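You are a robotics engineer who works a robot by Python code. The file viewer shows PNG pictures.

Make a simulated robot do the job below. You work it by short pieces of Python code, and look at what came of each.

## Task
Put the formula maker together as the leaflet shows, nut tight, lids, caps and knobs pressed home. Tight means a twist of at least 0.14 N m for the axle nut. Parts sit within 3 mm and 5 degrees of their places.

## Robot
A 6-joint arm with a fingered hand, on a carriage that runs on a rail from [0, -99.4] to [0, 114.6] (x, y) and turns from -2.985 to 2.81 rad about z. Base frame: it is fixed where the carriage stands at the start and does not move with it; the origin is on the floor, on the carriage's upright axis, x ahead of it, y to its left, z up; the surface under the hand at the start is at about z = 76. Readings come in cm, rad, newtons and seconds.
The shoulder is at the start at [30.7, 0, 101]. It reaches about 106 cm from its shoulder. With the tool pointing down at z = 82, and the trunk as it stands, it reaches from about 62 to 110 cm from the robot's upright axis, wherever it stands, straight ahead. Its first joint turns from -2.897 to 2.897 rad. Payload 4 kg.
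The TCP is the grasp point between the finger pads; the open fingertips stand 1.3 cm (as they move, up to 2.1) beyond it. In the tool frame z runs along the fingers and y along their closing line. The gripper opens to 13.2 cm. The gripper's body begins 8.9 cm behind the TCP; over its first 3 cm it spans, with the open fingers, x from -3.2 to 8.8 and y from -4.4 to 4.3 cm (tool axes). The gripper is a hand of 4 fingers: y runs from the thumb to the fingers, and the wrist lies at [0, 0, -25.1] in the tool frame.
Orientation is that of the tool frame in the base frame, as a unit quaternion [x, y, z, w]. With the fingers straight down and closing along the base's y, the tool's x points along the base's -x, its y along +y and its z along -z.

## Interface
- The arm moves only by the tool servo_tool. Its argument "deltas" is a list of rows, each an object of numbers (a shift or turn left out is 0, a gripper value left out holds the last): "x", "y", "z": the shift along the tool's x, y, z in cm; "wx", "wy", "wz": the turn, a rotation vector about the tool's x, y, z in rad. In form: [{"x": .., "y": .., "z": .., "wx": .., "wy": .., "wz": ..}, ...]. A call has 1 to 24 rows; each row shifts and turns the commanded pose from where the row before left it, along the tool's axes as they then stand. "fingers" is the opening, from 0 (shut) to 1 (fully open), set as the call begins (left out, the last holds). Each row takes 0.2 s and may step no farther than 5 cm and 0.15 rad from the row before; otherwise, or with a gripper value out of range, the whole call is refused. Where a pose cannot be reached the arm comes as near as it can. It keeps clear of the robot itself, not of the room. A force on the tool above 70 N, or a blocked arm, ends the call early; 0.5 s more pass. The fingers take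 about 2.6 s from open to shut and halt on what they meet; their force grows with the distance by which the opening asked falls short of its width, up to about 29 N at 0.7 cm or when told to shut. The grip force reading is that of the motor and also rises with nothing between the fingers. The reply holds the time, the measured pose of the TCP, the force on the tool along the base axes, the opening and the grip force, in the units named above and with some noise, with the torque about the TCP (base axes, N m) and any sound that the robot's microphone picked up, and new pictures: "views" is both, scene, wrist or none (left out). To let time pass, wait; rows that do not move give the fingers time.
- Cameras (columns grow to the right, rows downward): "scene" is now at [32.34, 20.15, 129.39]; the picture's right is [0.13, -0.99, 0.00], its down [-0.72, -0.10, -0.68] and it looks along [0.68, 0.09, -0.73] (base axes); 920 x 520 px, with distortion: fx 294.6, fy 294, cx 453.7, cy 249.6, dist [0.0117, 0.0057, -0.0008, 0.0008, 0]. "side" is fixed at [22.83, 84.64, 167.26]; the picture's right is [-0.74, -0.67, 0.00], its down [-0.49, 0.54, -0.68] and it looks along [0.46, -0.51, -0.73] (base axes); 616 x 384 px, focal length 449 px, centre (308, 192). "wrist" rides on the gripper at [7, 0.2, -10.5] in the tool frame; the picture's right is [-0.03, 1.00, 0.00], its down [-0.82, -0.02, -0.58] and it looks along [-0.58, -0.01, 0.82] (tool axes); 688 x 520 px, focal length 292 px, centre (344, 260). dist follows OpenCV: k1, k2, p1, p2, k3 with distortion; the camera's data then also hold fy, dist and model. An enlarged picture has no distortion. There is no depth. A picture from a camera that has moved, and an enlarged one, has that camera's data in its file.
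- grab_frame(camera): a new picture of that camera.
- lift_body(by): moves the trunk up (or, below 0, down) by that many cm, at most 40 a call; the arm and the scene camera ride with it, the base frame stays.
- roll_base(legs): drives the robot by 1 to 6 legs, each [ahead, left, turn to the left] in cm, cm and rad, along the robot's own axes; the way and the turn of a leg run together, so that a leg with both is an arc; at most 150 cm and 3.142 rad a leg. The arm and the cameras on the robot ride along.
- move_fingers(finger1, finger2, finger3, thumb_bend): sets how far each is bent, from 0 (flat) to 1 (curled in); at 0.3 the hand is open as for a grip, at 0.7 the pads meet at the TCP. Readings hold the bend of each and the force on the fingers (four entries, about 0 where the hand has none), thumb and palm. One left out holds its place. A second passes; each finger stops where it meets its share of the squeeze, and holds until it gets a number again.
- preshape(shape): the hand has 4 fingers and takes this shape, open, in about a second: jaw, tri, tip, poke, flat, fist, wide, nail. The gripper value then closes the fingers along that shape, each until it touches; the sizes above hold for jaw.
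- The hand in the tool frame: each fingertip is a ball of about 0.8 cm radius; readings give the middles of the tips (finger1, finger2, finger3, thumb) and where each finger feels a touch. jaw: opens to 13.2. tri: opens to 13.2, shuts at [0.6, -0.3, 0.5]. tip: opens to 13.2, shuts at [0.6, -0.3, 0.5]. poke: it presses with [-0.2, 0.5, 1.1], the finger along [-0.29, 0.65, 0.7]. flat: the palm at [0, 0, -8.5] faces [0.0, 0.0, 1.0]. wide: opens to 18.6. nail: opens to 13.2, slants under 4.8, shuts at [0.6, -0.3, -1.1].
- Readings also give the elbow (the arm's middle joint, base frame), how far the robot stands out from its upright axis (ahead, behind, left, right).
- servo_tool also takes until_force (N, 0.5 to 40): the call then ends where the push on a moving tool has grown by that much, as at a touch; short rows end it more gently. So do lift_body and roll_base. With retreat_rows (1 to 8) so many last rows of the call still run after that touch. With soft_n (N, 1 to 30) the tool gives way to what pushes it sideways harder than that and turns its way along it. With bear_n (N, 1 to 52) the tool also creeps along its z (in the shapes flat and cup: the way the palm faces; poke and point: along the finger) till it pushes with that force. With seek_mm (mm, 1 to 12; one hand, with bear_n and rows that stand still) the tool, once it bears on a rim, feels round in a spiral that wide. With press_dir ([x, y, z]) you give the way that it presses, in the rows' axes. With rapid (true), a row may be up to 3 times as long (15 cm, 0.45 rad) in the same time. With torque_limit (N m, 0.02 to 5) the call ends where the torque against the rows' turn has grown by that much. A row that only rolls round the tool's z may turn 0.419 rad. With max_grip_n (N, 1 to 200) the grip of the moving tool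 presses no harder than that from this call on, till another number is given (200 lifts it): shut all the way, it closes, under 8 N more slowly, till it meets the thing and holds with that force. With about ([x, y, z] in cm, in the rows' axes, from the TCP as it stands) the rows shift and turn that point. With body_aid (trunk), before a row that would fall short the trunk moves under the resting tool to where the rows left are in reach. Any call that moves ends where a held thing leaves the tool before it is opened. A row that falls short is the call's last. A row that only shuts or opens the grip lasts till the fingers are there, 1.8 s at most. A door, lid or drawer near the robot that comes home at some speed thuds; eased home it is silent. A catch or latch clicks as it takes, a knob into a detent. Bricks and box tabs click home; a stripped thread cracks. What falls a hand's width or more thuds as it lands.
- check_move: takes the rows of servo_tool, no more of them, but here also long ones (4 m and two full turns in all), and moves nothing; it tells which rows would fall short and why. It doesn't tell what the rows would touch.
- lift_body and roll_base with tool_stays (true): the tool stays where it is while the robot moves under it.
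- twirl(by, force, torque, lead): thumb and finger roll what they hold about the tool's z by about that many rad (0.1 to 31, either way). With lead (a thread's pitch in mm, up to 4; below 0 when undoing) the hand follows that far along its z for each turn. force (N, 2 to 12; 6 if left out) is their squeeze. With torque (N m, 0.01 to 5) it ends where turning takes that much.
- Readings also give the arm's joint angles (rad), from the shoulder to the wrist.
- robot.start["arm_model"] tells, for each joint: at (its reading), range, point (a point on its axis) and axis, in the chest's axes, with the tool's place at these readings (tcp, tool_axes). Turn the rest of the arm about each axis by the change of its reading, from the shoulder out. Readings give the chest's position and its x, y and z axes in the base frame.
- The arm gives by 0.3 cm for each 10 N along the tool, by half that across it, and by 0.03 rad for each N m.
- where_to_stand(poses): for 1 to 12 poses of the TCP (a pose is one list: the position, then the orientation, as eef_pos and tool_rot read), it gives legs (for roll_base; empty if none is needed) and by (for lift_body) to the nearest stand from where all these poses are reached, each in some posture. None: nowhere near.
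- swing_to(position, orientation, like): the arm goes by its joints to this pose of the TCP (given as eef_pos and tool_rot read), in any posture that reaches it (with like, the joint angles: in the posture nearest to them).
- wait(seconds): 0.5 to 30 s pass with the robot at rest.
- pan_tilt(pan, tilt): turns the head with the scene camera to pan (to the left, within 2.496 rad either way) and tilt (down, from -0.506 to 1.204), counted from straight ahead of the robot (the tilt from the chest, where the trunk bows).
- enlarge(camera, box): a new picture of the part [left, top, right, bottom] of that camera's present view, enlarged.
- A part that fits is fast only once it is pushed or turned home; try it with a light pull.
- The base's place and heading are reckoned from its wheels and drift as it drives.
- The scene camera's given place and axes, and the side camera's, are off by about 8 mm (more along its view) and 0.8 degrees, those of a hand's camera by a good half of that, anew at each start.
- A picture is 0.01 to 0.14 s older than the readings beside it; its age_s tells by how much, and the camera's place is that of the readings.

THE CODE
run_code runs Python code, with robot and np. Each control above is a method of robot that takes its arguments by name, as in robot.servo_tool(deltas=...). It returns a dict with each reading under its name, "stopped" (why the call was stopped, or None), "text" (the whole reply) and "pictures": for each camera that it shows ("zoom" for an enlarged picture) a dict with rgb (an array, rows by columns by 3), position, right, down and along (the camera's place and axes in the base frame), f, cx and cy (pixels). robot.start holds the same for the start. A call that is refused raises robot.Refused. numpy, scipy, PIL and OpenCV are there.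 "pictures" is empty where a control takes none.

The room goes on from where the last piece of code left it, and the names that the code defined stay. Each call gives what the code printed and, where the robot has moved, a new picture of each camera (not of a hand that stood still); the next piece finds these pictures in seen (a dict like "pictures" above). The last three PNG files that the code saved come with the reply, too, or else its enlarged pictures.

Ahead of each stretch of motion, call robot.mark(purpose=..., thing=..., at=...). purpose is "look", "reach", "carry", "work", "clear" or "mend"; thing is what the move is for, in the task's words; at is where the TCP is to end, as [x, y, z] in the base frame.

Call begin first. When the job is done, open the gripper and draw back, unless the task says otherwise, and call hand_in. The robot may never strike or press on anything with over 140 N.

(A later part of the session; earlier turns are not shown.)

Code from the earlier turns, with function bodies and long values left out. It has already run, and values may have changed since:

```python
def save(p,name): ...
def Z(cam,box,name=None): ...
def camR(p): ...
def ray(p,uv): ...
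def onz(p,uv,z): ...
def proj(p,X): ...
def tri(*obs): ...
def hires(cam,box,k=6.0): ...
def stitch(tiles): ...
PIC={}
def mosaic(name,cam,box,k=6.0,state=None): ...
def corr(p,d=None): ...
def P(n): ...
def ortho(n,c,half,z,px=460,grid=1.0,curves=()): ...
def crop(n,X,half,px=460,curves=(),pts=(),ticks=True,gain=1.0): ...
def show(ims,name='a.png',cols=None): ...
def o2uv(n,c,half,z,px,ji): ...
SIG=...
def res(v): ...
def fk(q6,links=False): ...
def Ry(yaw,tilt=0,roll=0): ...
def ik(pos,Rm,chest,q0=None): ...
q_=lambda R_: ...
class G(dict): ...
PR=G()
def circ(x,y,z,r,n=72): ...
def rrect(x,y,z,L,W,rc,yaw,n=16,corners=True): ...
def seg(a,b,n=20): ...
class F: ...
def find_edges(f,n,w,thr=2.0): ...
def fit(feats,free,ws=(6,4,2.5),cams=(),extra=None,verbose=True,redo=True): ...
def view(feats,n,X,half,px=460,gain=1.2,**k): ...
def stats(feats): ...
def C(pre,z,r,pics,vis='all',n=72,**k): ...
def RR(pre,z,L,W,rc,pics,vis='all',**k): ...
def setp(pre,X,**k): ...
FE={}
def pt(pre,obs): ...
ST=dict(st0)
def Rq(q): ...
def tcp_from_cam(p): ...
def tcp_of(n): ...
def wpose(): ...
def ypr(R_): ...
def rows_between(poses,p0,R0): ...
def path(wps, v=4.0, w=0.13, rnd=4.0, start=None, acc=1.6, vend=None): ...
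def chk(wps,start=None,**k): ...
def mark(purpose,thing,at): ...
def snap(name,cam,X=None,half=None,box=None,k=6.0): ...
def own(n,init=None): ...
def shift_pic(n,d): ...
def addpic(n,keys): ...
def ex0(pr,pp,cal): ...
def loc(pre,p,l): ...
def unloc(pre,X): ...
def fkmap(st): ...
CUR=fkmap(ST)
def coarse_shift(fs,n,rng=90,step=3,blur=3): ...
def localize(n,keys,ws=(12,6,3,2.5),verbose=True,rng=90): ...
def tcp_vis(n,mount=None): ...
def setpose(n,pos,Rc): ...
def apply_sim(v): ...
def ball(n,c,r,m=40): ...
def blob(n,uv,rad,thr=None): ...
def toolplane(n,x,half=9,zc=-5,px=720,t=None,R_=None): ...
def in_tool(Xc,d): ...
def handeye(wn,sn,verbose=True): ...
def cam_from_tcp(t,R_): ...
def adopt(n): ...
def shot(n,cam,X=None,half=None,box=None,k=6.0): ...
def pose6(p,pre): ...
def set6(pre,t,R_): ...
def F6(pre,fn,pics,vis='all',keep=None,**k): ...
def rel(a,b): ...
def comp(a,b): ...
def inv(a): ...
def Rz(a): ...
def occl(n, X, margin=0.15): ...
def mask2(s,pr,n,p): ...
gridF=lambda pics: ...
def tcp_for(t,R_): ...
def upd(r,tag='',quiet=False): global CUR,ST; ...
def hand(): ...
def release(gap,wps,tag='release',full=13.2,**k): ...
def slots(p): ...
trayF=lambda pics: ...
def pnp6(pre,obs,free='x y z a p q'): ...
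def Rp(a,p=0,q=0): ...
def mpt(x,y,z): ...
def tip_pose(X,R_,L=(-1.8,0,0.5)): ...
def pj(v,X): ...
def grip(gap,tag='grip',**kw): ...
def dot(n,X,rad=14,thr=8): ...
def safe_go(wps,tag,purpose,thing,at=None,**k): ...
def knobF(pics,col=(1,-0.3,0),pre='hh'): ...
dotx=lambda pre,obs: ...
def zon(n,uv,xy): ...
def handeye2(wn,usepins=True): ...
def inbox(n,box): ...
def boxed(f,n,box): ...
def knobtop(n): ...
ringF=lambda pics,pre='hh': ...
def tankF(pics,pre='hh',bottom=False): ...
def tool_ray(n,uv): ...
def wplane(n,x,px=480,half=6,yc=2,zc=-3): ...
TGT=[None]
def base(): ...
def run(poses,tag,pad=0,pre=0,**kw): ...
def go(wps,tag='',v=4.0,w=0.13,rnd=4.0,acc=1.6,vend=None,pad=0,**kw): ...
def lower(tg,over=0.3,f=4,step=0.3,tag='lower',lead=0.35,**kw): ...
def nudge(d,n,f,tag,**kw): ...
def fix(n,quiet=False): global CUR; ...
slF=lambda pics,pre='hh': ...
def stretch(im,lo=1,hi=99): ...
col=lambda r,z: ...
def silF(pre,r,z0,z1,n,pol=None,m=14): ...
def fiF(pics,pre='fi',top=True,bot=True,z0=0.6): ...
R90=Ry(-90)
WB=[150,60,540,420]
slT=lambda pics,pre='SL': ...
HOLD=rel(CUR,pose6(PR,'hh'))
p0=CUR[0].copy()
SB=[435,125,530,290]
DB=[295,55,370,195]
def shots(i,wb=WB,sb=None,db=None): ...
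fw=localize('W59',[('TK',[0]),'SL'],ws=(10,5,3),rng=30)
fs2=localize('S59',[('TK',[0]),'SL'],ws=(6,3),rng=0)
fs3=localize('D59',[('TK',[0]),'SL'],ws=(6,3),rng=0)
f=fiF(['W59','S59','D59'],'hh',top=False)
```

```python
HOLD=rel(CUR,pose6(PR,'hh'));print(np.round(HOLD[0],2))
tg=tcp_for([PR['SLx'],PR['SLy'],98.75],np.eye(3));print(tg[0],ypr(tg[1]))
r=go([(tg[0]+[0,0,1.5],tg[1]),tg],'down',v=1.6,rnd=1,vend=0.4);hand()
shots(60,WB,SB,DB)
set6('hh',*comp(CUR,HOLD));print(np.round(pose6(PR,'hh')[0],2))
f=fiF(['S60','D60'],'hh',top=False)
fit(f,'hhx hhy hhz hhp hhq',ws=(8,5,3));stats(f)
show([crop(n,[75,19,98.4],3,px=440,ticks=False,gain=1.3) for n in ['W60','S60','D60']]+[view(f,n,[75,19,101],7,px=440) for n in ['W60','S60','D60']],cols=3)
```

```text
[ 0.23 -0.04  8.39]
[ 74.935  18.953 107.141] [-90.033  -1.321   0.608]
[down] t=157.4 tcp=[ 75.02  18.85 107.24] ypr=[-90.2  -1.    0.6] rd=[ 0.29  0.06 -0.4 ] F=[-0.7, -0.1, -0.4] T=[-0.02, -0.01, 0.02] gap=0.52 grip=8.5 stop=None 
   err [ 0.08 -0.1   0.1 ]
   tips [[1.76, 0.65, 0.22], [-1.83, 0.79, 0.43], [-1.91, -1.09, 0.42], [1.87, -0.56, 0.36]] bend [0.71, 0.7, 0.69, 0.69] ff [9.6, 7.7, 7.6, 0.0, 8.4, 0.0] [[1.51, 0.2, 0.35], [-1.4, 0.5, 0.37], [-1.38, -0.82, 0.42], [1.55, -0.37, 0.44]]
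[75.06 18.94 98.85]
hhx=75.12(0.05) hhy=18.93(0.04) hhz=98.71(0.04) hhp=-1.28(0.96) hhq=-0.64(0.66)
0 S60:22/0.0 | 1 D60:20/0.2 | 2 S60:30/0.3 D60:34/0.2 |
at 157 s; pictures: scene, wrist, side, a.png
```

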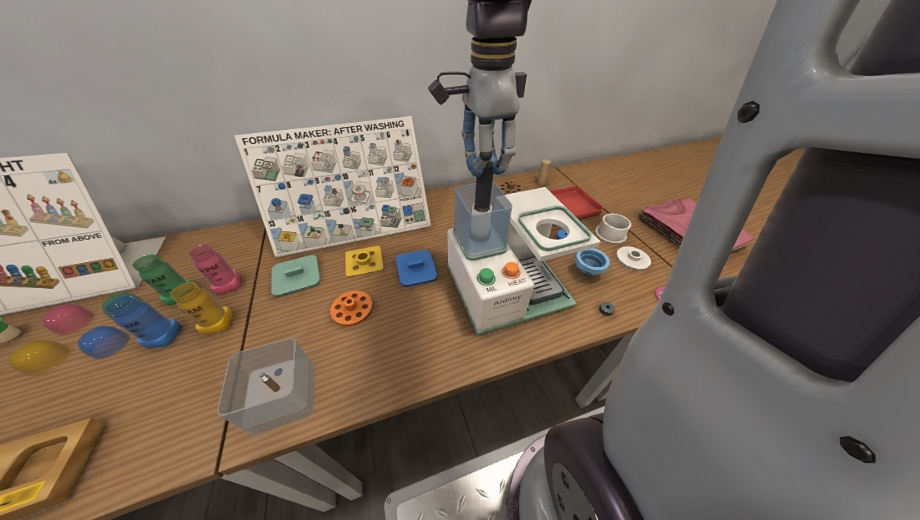

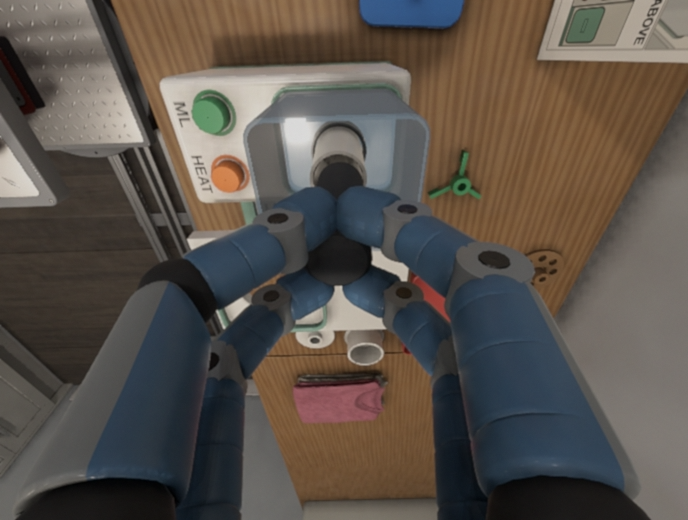

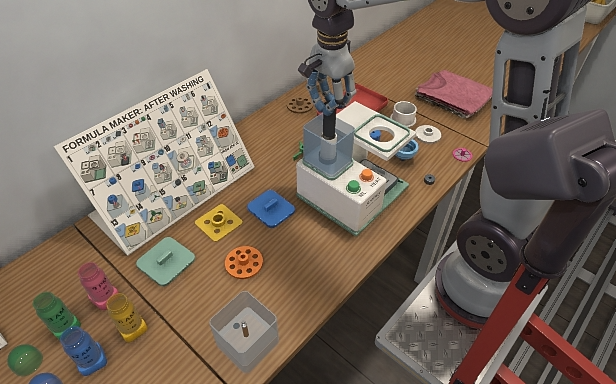

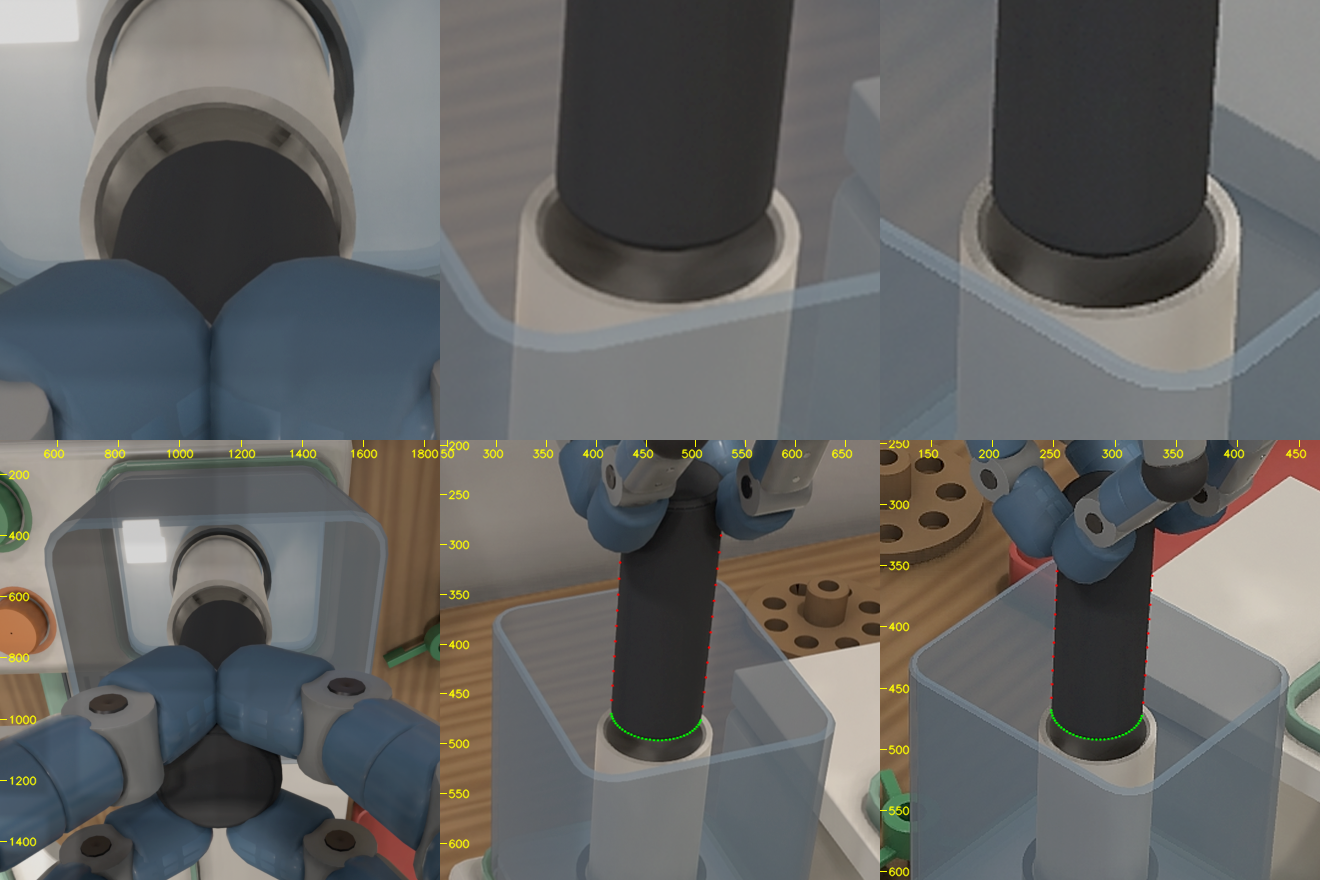

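```python
PR['hhp']*=0.55;PR['hhq']*=0.55
HOLD=rel(CUR,pose6(PR,'hh'));print(np.round(HOLD[0],2))
tg=tcp_for([PR['SLx'],PR['SLy'],90.95],np.eye(3));print(tg[0],ypr(tg[1]))
TGT[0]=None
p0=CUR[0].copy()
poses=[(np.array([tg[0][0],tg[0][1],z]),tg[1]) for z in np.r_[p0[2]-0.1,p0[2]-0.3,np.arange(p0[2]-0.6,tg[0][2]+0.6,-0.5),tg[0][2]+0.3,tg[0][2],tg[0][2]-0.25]]
r=run(poses,'in',until_force=4);hand()
shots(61,WB,SB,DB)
show([crop(n,[75,19,98.4],5,px=440,ticks=False,gain=1.3) for n in ['W61','S61','D61']],cols=3)
```

```text
[0.24 0.01 8.53]
[74.987 18.859 99.479] [-90.02   -0.677  -0.114]
[in] t=161.8 tcp=[74.94 18.94 99.75] ypr=[-89.9  -0.8  -0.1] rd=[ 0.23  0.11 -0.45] F=[-0.1, -0.6, 1.3] T=[-0.02, 0.01, 0.03] gap=0.55 grip=9.2 stop=stopped in row 19: the force on the tool changed by as much as was asked; the commanded pose now lies on the row's line, as far along as the tool got 
   tips [[1.76, 0.65, 0.22], [-1.83, 0.79, 0.43], [-1.91, -1.09, 0.42], [1.87, -0.56, 0.36]] bend [0.71, 0.7, 0.69, 0.69] ff [10.9, 8.1, 7.8, 0.1, 0.0, 0.1] [[1.56, 0.21, 0.33], [-1.39, 0.54, 0.46], [-1.41, -0.66, 0.47], None]
at 162 s; pictures: scene, wrist, side, a.png
```

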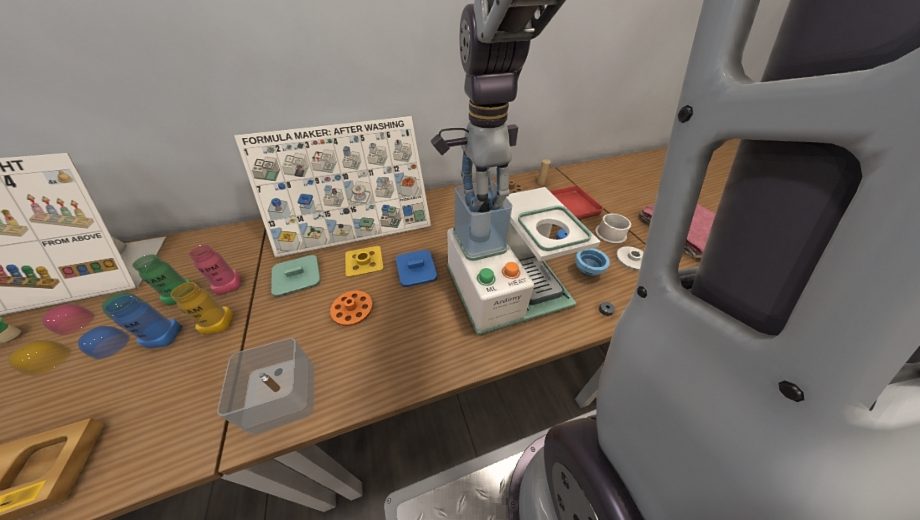

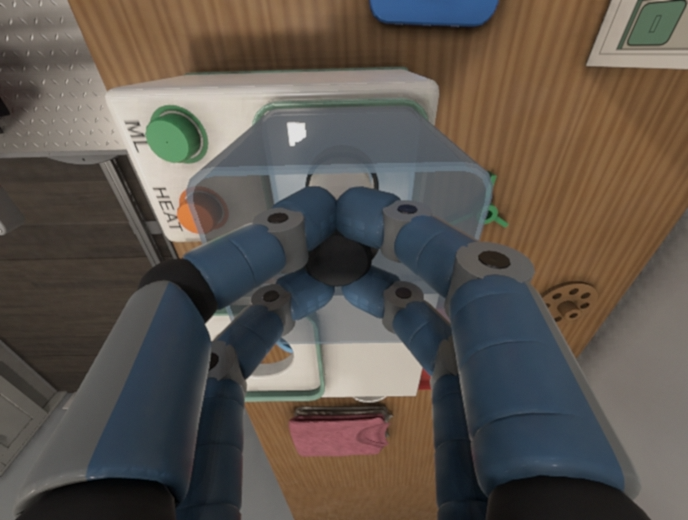

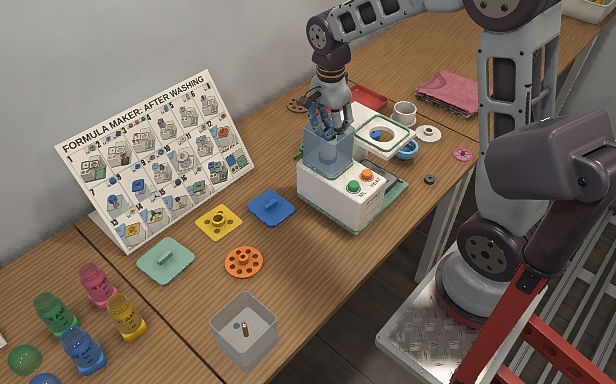

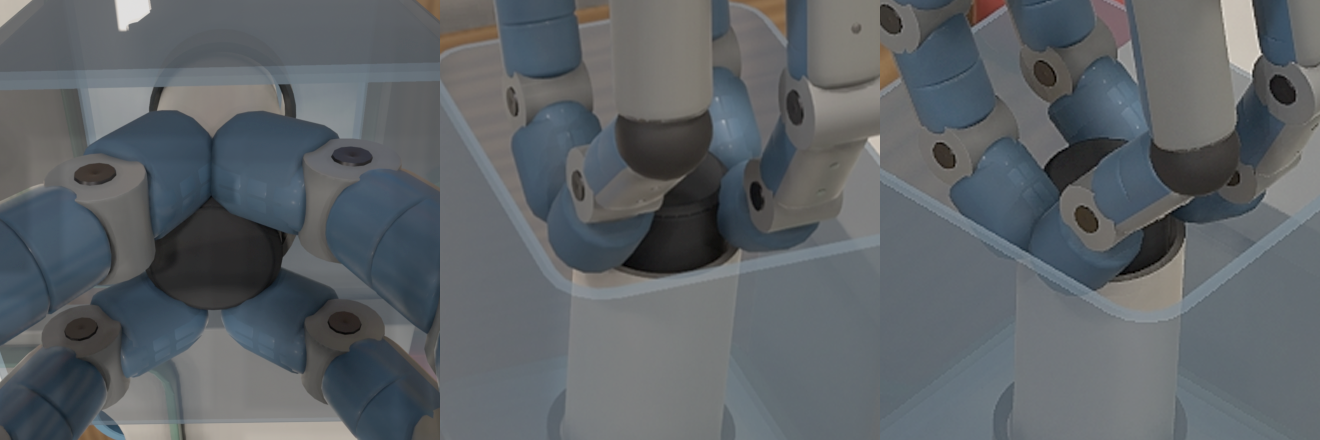

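```python
mark('clear','black filter',CUR[0])
r=upd(robot.servo_tool(deltas=[{'x':0.0}]*2,fingers=2.2/13.2),'open');hand()
if max(ST['finger forces'])<0.6:
    p0=CUR[0].copy();Rc=Ry(-130);cp=np.array([PR['cpx'],PR['cpy']])
    r=safe_go([([p0[0],p0[1],106],R90),([81,-9.6,104],Rc),([cp[0],cp[1],82.6],Rc)],'to cap','reach','blue cap',at=[cp[0],cp[1],79.0],rnd=[3,7])
    shots(62,WB,[435,165,530,290],[295,95,370,195])
    g=slT(['S62','D62']);ft=[F6('SL',lambda p:circ(0,0,p.ftz-p.SLz,p.fiR-0.2),['S62','D62'])];PR['ftz']=99.6
    show([view(addpic('W62',['cap']),'W62',[cp[0],cp[1],78],5,px=440,gain=1.4),view(g+ft,'S62',[75,19,98],5,px=440,gain=1.5),view(g+ft,'D62',[75,19,98],5,px=440,gain=1.5)])
```

```text
[open] t=162.9 tcp=[74.94 18.94 99.75] ypr=[-89.9  -0.8  -0.1] rd=[ 0.23  0.12 -0.48] F=[-1.0, -0.2, 0.5] T=[0.02, 0.0, -0.02] gap=2.20 grip=0.1 stop=None mean force: [0.06, -0.14, 0.62]
   tips [[1.83, 2.04, 0.42], [-1.84, 2.03, 0.51], [-1.81, -1.92, 0.6], [1.79, -1.91, 0.56]] bend [0.63, 0.63, 0.63, 0.64] ff [0.1, 0.0, 0.0, 0.1, 0.0, 0.0] 
rows 16 margin 0.58
[to cap] t=166.6 tcp=[80.36 -9.52 82.59] ypr=[-129.7    0.1    0.1] rd=[ 0.22  0.14 -0.51] F=[0.5, -0.3, 0.3] T=[0.02, -0.02, -0.01] gap=2.20 grip=0.1 stop=None 
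   err [ 0.03 -0.1  -0.01]
at 167 s; pictures: scene, wrist, side, a.png
```

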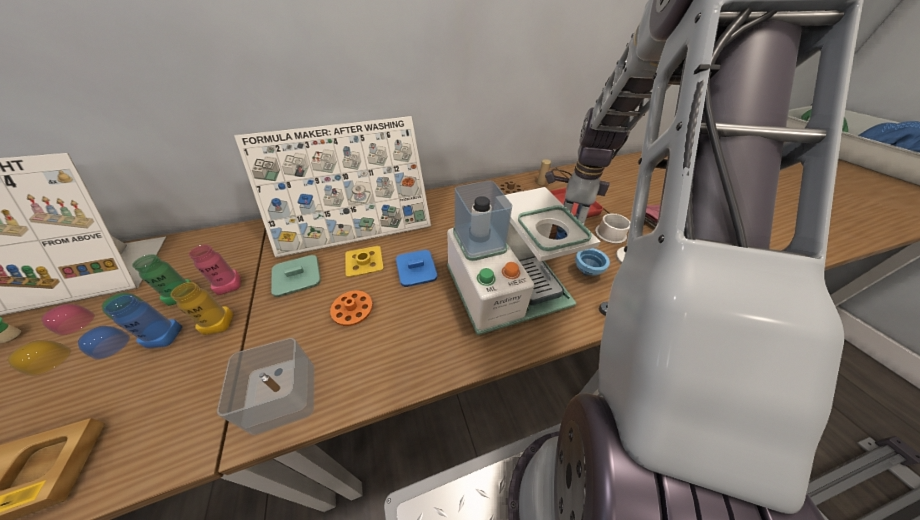

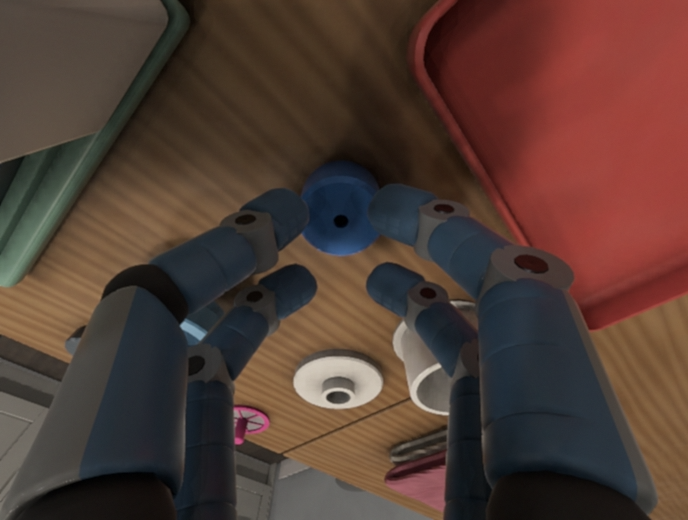

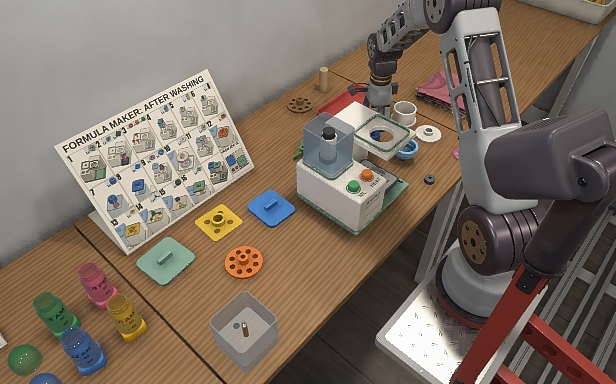

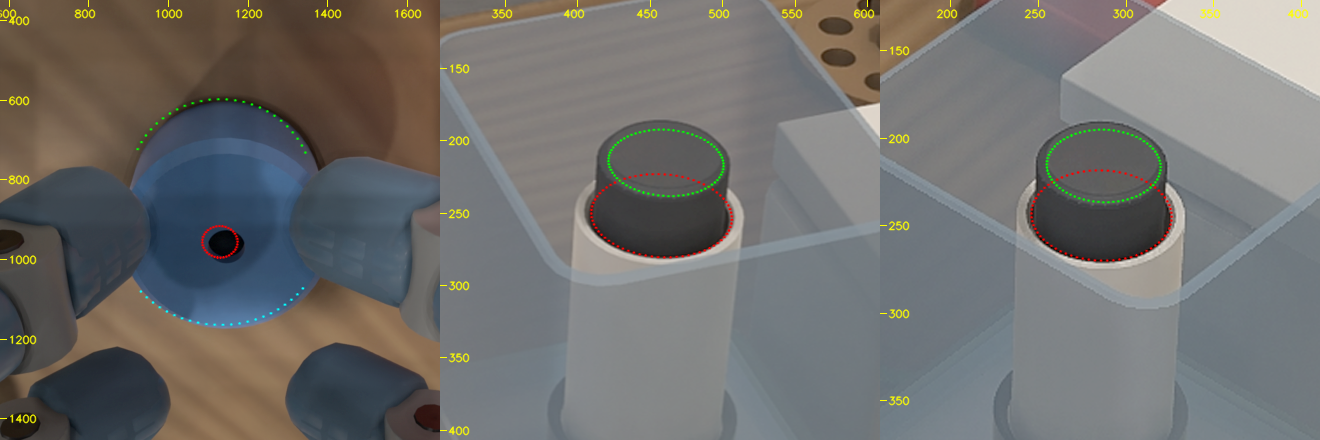

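```python
set6('FT',[PR['SLx'],PR['SLy'],91.25],np.eye(3))
ft=[F6('FT',lambda p:circ(0,0,p.fiH-0.2,p.fiR),['S62','D62'],'near',pol=(-1,-1,-1))]+[silF('FT',lambda p:p.fiR,lambda p:7.6,lambda p:8.3,n,pol=(1,1,1),m=5) for n in ['S62','D62']]
fit(ft,'FTx FTy FTz',ws=(6,3));stats(ft)
for i,f_ in enumerate(FE['cap']): print(i,f_.vis,f_.pics,np.round(f_.fn(PR)[0][0],2))
old=(PR['cpx'],PR['cpy'])
fc=[F(f_.fn,['W62'],f_.vis,f_.keep,f_.tool,f_.wt,f_.pol) for f_ in FE['cap']]
fit(fc,'cpx cpy',ws=(14,6,3));stats(fc)
show([view(fc,'W62',[cp[0],cp[1],78],3.5,px=440,gain=1.4),view(ft,'S62',[75,19,98],4,px=440,gain=1.5),crop('W1',[cp[0],cp[1],78],3.5,px=440,gain=1.4)])
```

```text
FTx=75.00(0.05) FTy=19.05(0.03) FTz=91.28(0.04)
0 S62:32/0.3 D62:32/0.2 | 1 S62:10/0.1 | 2 D62:10/0.1 | 
0 all ['S0', 'D0', 'W0', 'W1', 'S2', 'W17', 'W50', 'W62'] [80.71 -9.42 79.06]
1 near ['W0', 'W62'] [82.58 -9.42 76.38]
2 far ['W0', 'S0', 'W1', 'W62'] [82.58 -9.42 78.91]
cpx=80.36(0.01) cpy=-9.58(0.01)
0 W62:24/1.1 | 1 W62:0/0.0 | 2 W62:23/0.3 |
at 167 s; pictures: a.png
```

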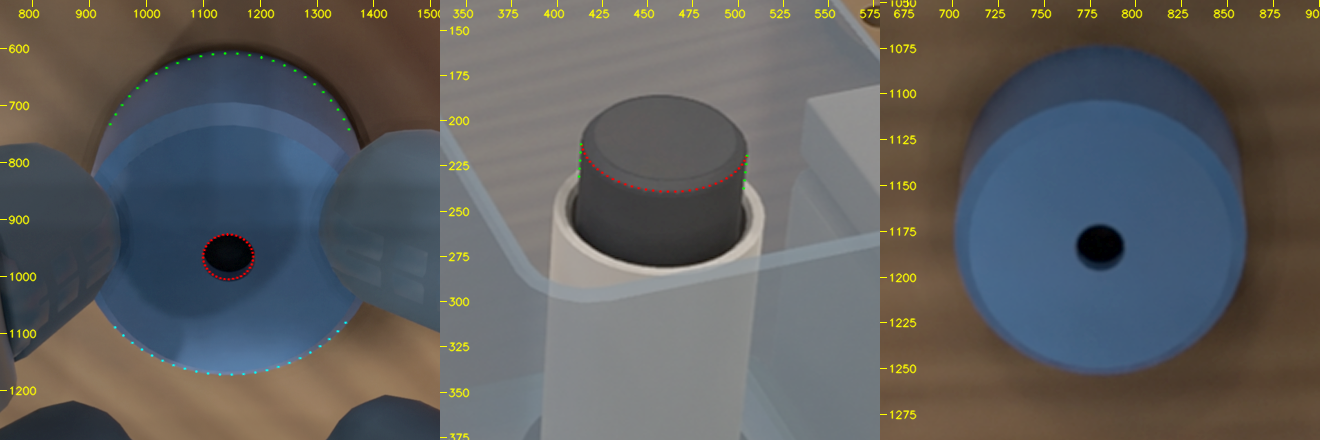

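```python
cp=np.array([PR['cpx'],PR['cpy']])
r=go([([cp[0],cp[1],78.93],Rc)],'down',v=1.6,acc=0.8,vend=0.5,fingers=4.4/13.2)
if np.linalg.norm(CUR[0][:2]-cp)<0.25 and max(ST['finger forces'])<0.5:
    r=upd(robot.servo_tool(deltas=[{'x':0.0}],fingers=2.4/13.2,max_grip_n=14),'grip');hand()
shots(63,[200,130,490,380])
PR['cpH']=PR['cpz']-76.49
set6('hh',[cp[0],cp[1],76.49],np.eye(3))
capF=lambda pics,pre='hh',bot=True:[F6(pre,lambda p:circ(0,0,p.cpH,p.cpri,36),pics,pol=(0,1,1)),F6(pre,lambda p:circ(0,0,p.cpH-0.16,p.cpR),pics,'far')]+([F6(pre,lambda p:circ(0,0,0,p.cpR),pics,'near')] if bot else [])
show([view(capF(['W63']),'W63',[cp[0],cp[1],78],4.5,px=600,gain=1.4)])
```

```text
[down] t=168.0 tcp=[80.4  -9.69 78.96] ypr=[-129.7    0.1    0. ] rd=[ 0.11  0.23 -0.47] F=[-0.3, -0.2, 0.9] T=[0.01, 0.01, 0.0] gap=4.30 grip=0.0 stop=None 
   err [ 0.03 -0.12  0.03]
[grip] t=169.3 tcp=[80.4  -9.69 78.96] ypr=[-129.7    0.1    0. ] rd=[ 0.11  0.23 -0.47] F=[-0.7, 0.1, -0.9] T=[0.05, 0.02, -0.01] gap=2.95 grip=13.5 stop=None mean force: [-0.2, -0.1, 0.03]
   tips [[1.82, 2.26, 0.36], [-1.82, 2.1, 0.37], [-1.76, -2.13, 0.45], [1.85, -1.98, 0.45]] bend [0.62, 0.63, 0.62, 0.61] ff [12.3, 12.0, 10.8, 0.0, 11.4, 0.1] [[1.37, 1.86, 0.42], [-1.55, 1.66, 0.41], [-1.43, -1.78, 0.51], [1.62, -1.69, 0.35]]
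at 169 s; pictures: scene, wrist, side, a.png
```

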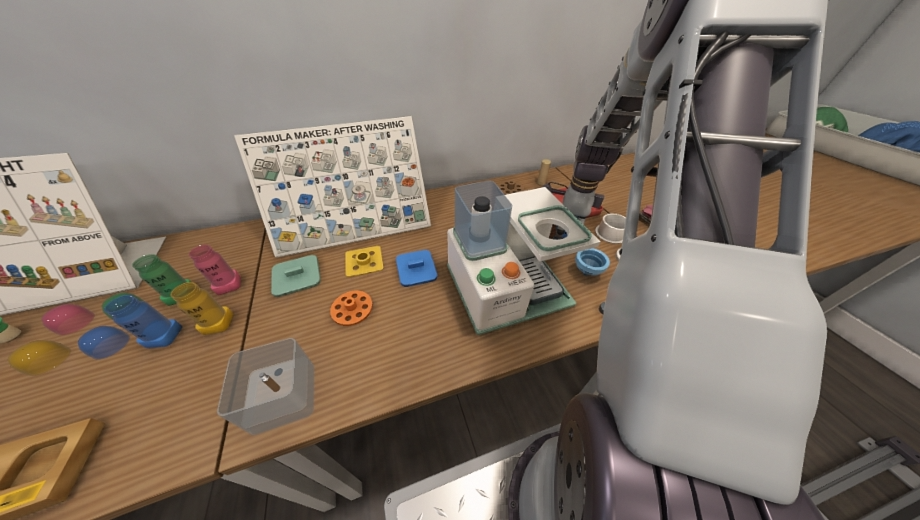

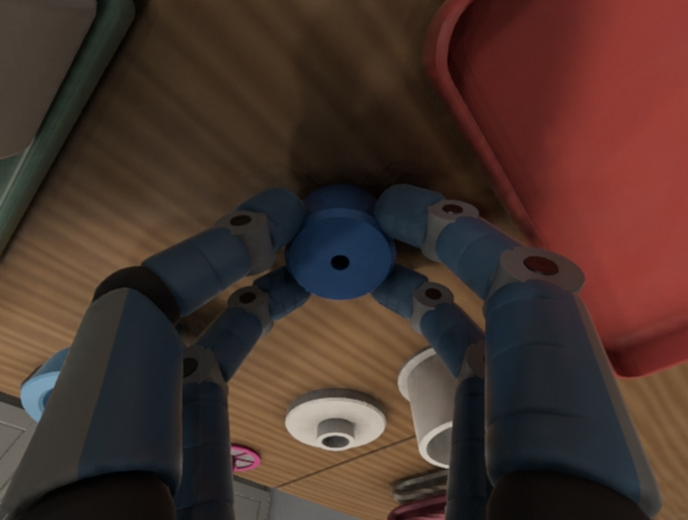

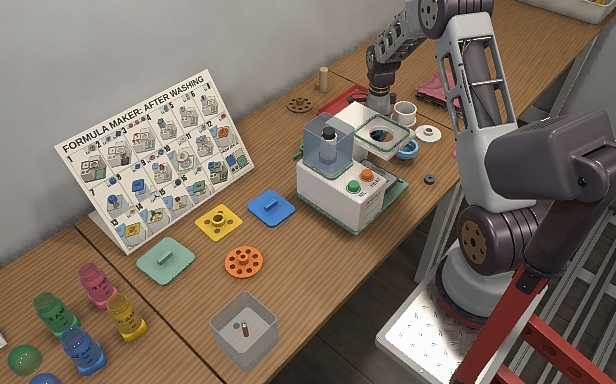

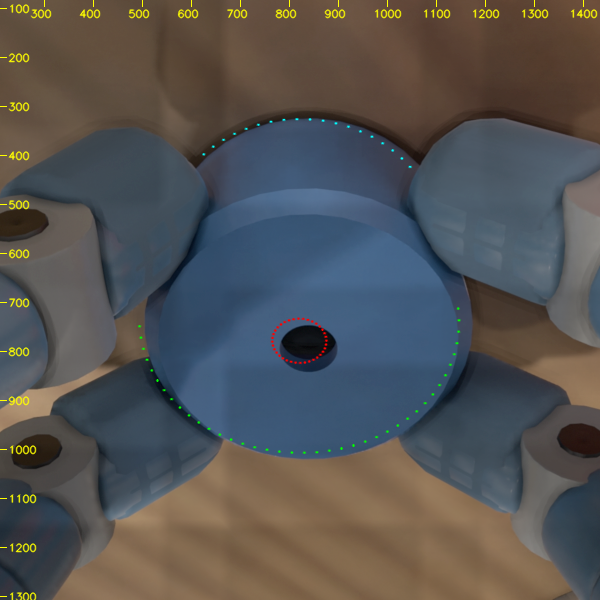

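```python
f=capF(['W63']);fit(f,'hhx hhy',ws=(25,10,4));stats(f)
HOLD=rel(CUR,pose6(PR,'hh'));print(np.round(HOLD[0],2))
Rcap=R90@HOLD[1]   # cap's axes with the tool at yaw -90
Rcap=Rz(np.degrees(np.arctan2(Rcap[1,0],Rcap[0,0]))) if True else Rcap
tg=tcp_for([PR['SLx'],PR['SLy'],101.3],Rcap);print(tg[0],ypr(tg[1]))
p0=CUR[0].copy()
r=safe_go([([p0[0]+0.3,p0[1]-0.3,104],Rc),([tg[0][0]+1,tg[0][1]-5,106],tg[1]),(tg[0]+[0,0,1.5],tg[1]),tg],'carry','carry','blue cap',at=[75.0,19.0,100.1],rnd=[7,3,1]);hand()
shots(64,WB,SB,DB)
set6('hh',*comp(CUR,HOLD));print(np.round(pose6(PR,'hh')[0],2))
f=capF(['W64','S64','D64'])
show([view(f,n,[75,19,100.5],5,px=440,gain=1.4) for n in ['W64','S64','D64']])
```

```text
hhx=80.35(0.01) hhy=-9.74(0.00)
0 W63:22/1.0 | 1 W63:32/1.1 | 2 W63:0/0.0 | 
[-0.07 -0.01  2.47]
[ 74.989  19.058 103.775] [-90.      0.123   0.024]
rows 17 margin 0.63
[carry] t=173.2 tcp=[ 75.1   19.27 103.74] ypr=[-90.3  -0.    0.2] rd=[ 0.25  0.18 -0.31] F=[0.0, -0.5, 0.6] T=[0.0, 0.01, 0.02] gap=2.92 grip=14.3 stop=None 
   err [ 0.11  0.22 -0.04]
   tips [[1.79, 2.07, 0.37], [-1.77, 2.0, 0.36], [-1.76, -2.13, 0.45], [1.85, -1.98, 0.45]] bend [0.62, 0.63, 0.62, 0.61] ff [11.9, 13.0, 10.3, 0.0, 11.5, 0.0] [[1.38, 1.81, 0.4], [-1.58, 1.68, 0.35], [-1.37, -1.8, 0.45], [1.64, -1.56, 0.4]]
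[ 75.1   19.21 101.26]
at 173 s; pictures: scene, wrist, side, a.png
```

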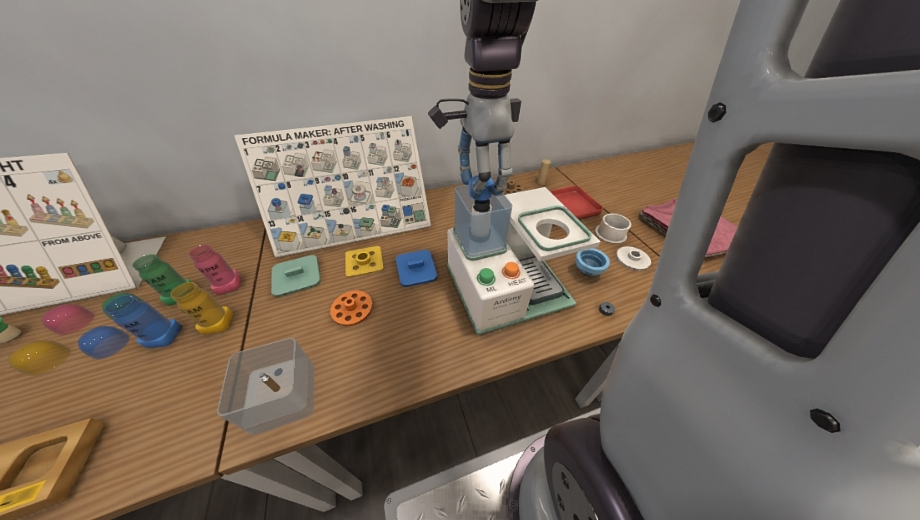

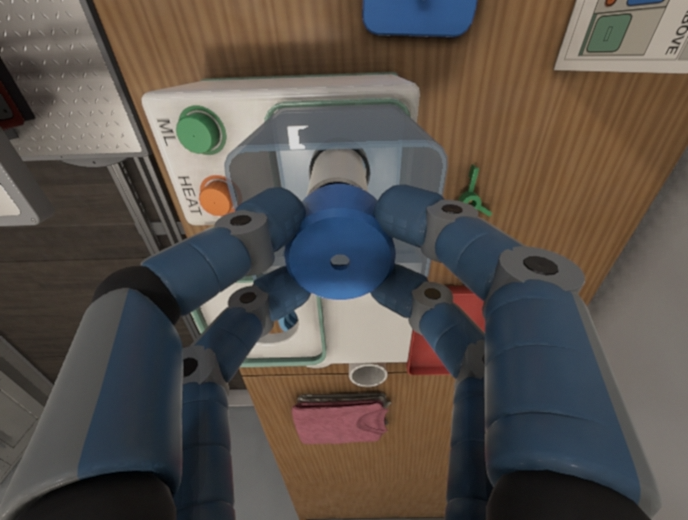

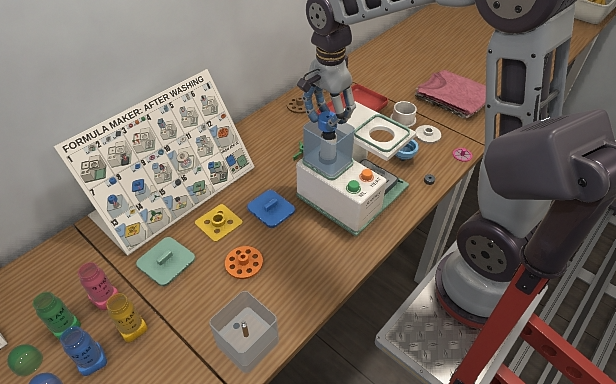

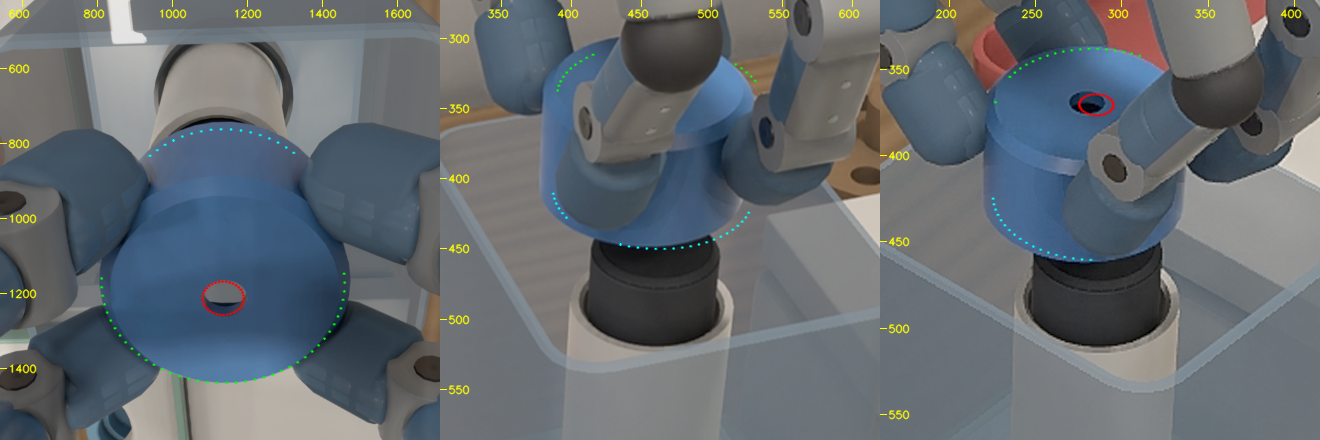

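```python
fw=localize('W64',[('TK',[0])],ws=(10,5,3),rng=30)
fs2=localize('S64',[('TK',[0])],ws=(6,3),rng=0);fs3=localize('D64',[('TK',[0])],ws=(6,3),rng=0)
fix('W64');set6('hh',*comp(CUR,HOLD));print(np.round(pose6(PR,'hh')[0],2))
for n in ['S64','D64']: PIC[n]['occ']=True
f=capF(['W64','D64'])[:1]+capF(['W64'])[1:2]+capF(['S64','D64','W64'])[2:]+[silF('hh',lambda p:p.cpR,lambda p:0.1,lambda p:2.2,n,m=8) for n in ['S64','D64']]
fit(f,'hhx hhy hhz',ws=(10,5,3));stats(f)
show([view(f+fw,n,[75,19,100.5],5,px=440,gain=1.4) for n in ['W64','S64','D64']])
```

```text
coarse 1.4113909754957594 0 15

W64 [-0.009 -0.111 -0.017  0.     0.    -0.001] [0.023 0.021 0.015 0.002 0.001 0.001]
0 W64:23/0.6 | 

S64 [ 0.008  0.004 -0.005 -0.     0.    -0.   ] [0.027 0.027 0.047 0.    0.    0.001]
0 S64:49/0.1 | 

D64 [-0.001  0.006  0.002 -0.    -0.     0.   ] [0.024 0.023 0.03  0.    0.    0.   ]
0 D64:43/0.2 | 
fix W64 tcp [ 75.1   19.37 103.69] [-90.2  -0.    0.2] cor [-0.25 -0.07  0.43] [ 0.2 -1.2  1. ]
[ 75.1   19.31 101.21]
hhx=75.14(0.00) hhy=19.54(0.01) hhz=101.46(0.01)
0 W64:5/2.1 D64:36/0.6 | 1 W64:39/0.8 | 2 S64:20/2.6 D64:18/1.2 W64:17/0.2 | 3 S64:8/0.6 | 4 D64:6/1.0 |
at 173 s; pictures: a.png
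```

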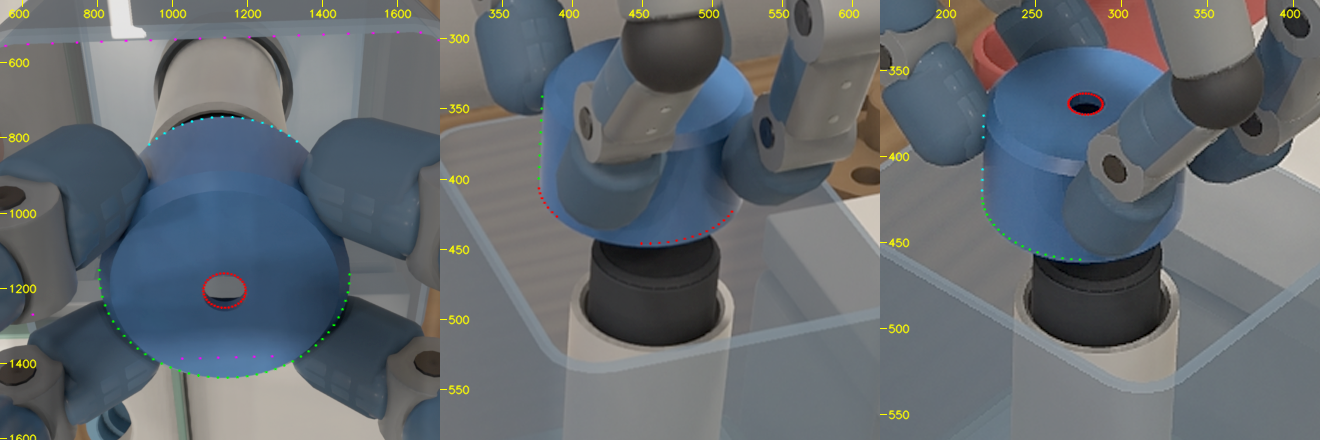

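```python
PR['hhx']=75.12;PR['hhy']=19.51;PR['hhz']=101.42
HOLD=rel(CUR,pose6(PR,'hh'));print(np.round(HOLD[0],2))
Rcap=Rz(PR['hha'])
tg=tcp_for([PR['SLx'],PR['SLy']+0.02,98.75],Rcap);print(tg[0],ypr(tg[1]))
TGT[0]=None
r=lower(tg,over=0,f=4,step=0.45,tag='down',lead=0.33);hand()
shots(65,WB,SB,DB)
set6('hh',*comp(CUR,HOLD));print(np.round(pose6(PR,'hh')[0],2))
f=capF(['D65'])[:1]+capF(['S65','D65'])[2:]+[silF('hh',lambda p:p.cpR,lambda p:0.1,lambda p:2.2,n,m=8) for n in ['S65','D65']]
fit(f,'hhx hhy hhz',ws=(8,5,3));stats(f)
show([crop(n,[75,19,99],3.5,px=440,gain=1.4,ticks=False) for n in ['W65','S65','D65']]+[view(f,n,[75,19,100.5],6,px=440,gain=1.4) for n in ['W65','S65','D65']],cols=3)
```

```text
[0.14 0.01 2.27]
[ 74.967  18.874 101.018] [-90.211   0.123   0.024]
[down] t=175.2 tcp=[ 74.91  18.8  100.93] ypr=[-90.    0.1  -0.3] rd=[ 0.22 -0.   -0.31] F=[0.3, 0.2, -0.4] T=[0.01, 0.01, 0.01] gap=2.86 grip=14.4 stop=None 
   err [-0.06 -0.08 -0.09]
   tips [[1.79, 2.07, 0.37], [-1.76, 2.17, 0.43], [-1.76, -2.13, 0.45], [1.96, -1.98, 0.48]] bend [0.62, 0.63, 0.62, 0.62] ff [11.8, 13.4, 10.8, 0.1, 12.3, 0.0] [[1.48, 1.78, 0.3], [-1.54, 1.64, 0.44], [-1.41, -1.74, 0.47], [1.64, -1.58, 0.51]]
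[74.91 18.94 98.66]
hhx=74.93(0.05) hhy=18.93(0.04) hhz=98.66(0.05)
0 D65:36/0.9 | 1 S65:19/0.9 D65:17/0.8 | 2 S65:8/0.4 | 3 D65:5/0.2 |
at 175 s; pictures: scene, wrist, side, a.png
```

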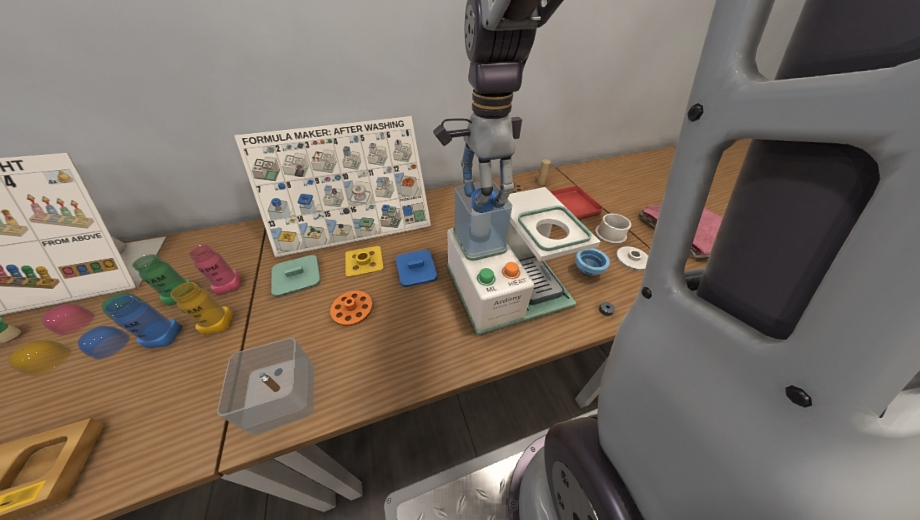

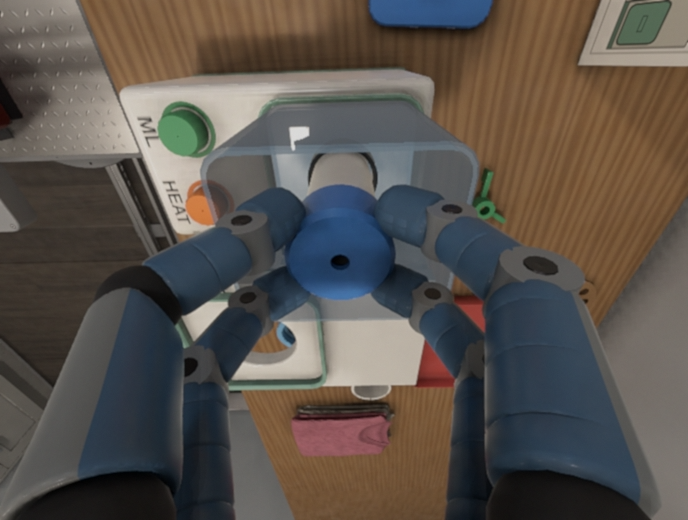

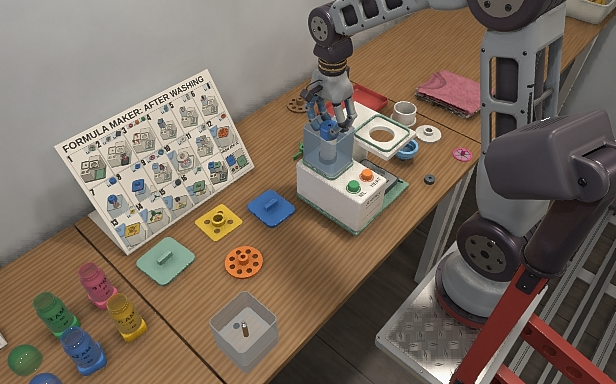

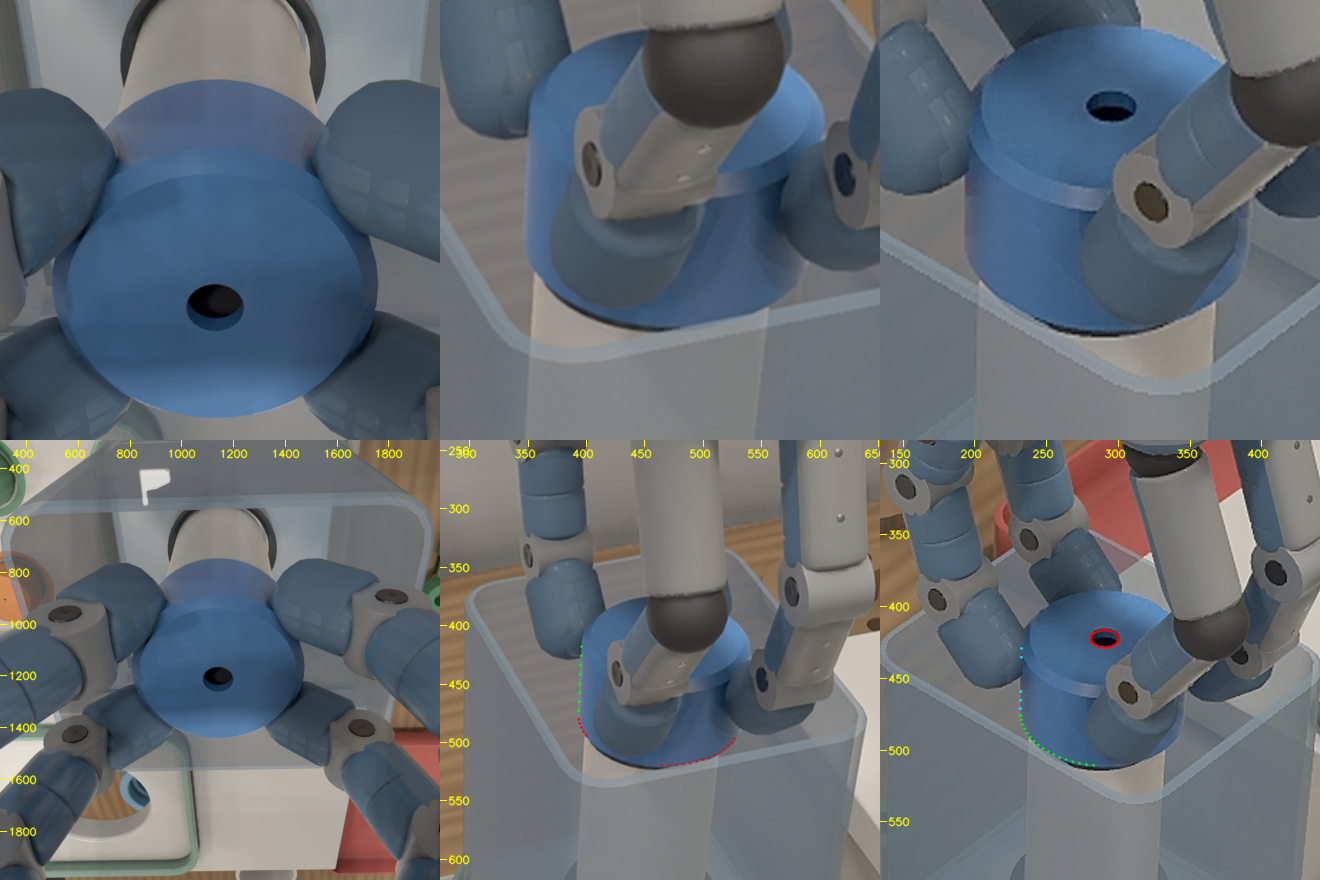

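```python
mark('work','blue cap',[75.0,19.0,99.9])
TGT[0]=None;p0,R0=CUR[0].copy(),CUR[1]
poses=[(p0+[0.05,0.15,dz],R0) for dz in [-0.05,-0.15,-0.35,-0.55,-0.75,-0.95,-1.15,-1.35,-1.55]]
r=run(poses,'press',until_force=10);hand()
shots(66,WB,SB,DB)
set6('hh',*comp(CUR,HOLD));print(np.round(pose6(PR,'hh')[0],2))
f=capF(['D66'])[:1]+capF(['S66','D66'])[2:]+[silF('hh',lambda p:p.cpR,lambda p:0.1,lambda p:2.2,n,m=8) for n in ['S66','D66']]
fit(f,'hhx hhy hhz',ws=(8,5,3));stats(f)
show([crop(n,[75,19,99],3.5,px=440,gain=1.4,ticks=False) for n in ['W66','S66','D66']]+[view(f,n,[75,19,100.5],6,px=440,gain=1.4) for n in ['W66','S66','D66']],cols=3)
```

```text
[press] t=177.8 tcp=[75.   18.87 99.89] ypr=[-90.2   0.1  -0.3] rd=[ 0.14  0.07 -0.34] F=[0.2, -0.3, 0.1] T=[-0.01, -0.03, -0.02] gap=2.89 grip=14.4 stop=stopped in row 9: the force on the tool changed by as much as was asked; the commanded pose now lies on the row's line, as far along as the tool got heard: snap
   tips [[1.79, 2.07, 0.37], [-1.71, 2.01, 0.42], [-1.76, -2.13, 0.45], [1.94, -1.98, 0.4]] bend [0.62, 0.63, 0.63, 0.62] ff [12.9, 14.1, 11.9, 0.1, 13.3, 0.1] [[1.57, 1.81, 0.44], [-1.48, 1.63, 0.4], [-1.35, -1.82, 0.42], [1.59, -1.68, 0.35]]
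[75.01 19.01 97.62]
hhx=74.98(0.05) hhy=19.02(0.04) hhz=97.57(0.05)
0 D66:36/1.4 | 1 S66:21/0.4 D66:18/0.4 | 2 S66:8/0.3 | 3 D66:5/0.3 |
at 178 s; pictures: scene, wrist, side, a.png
```

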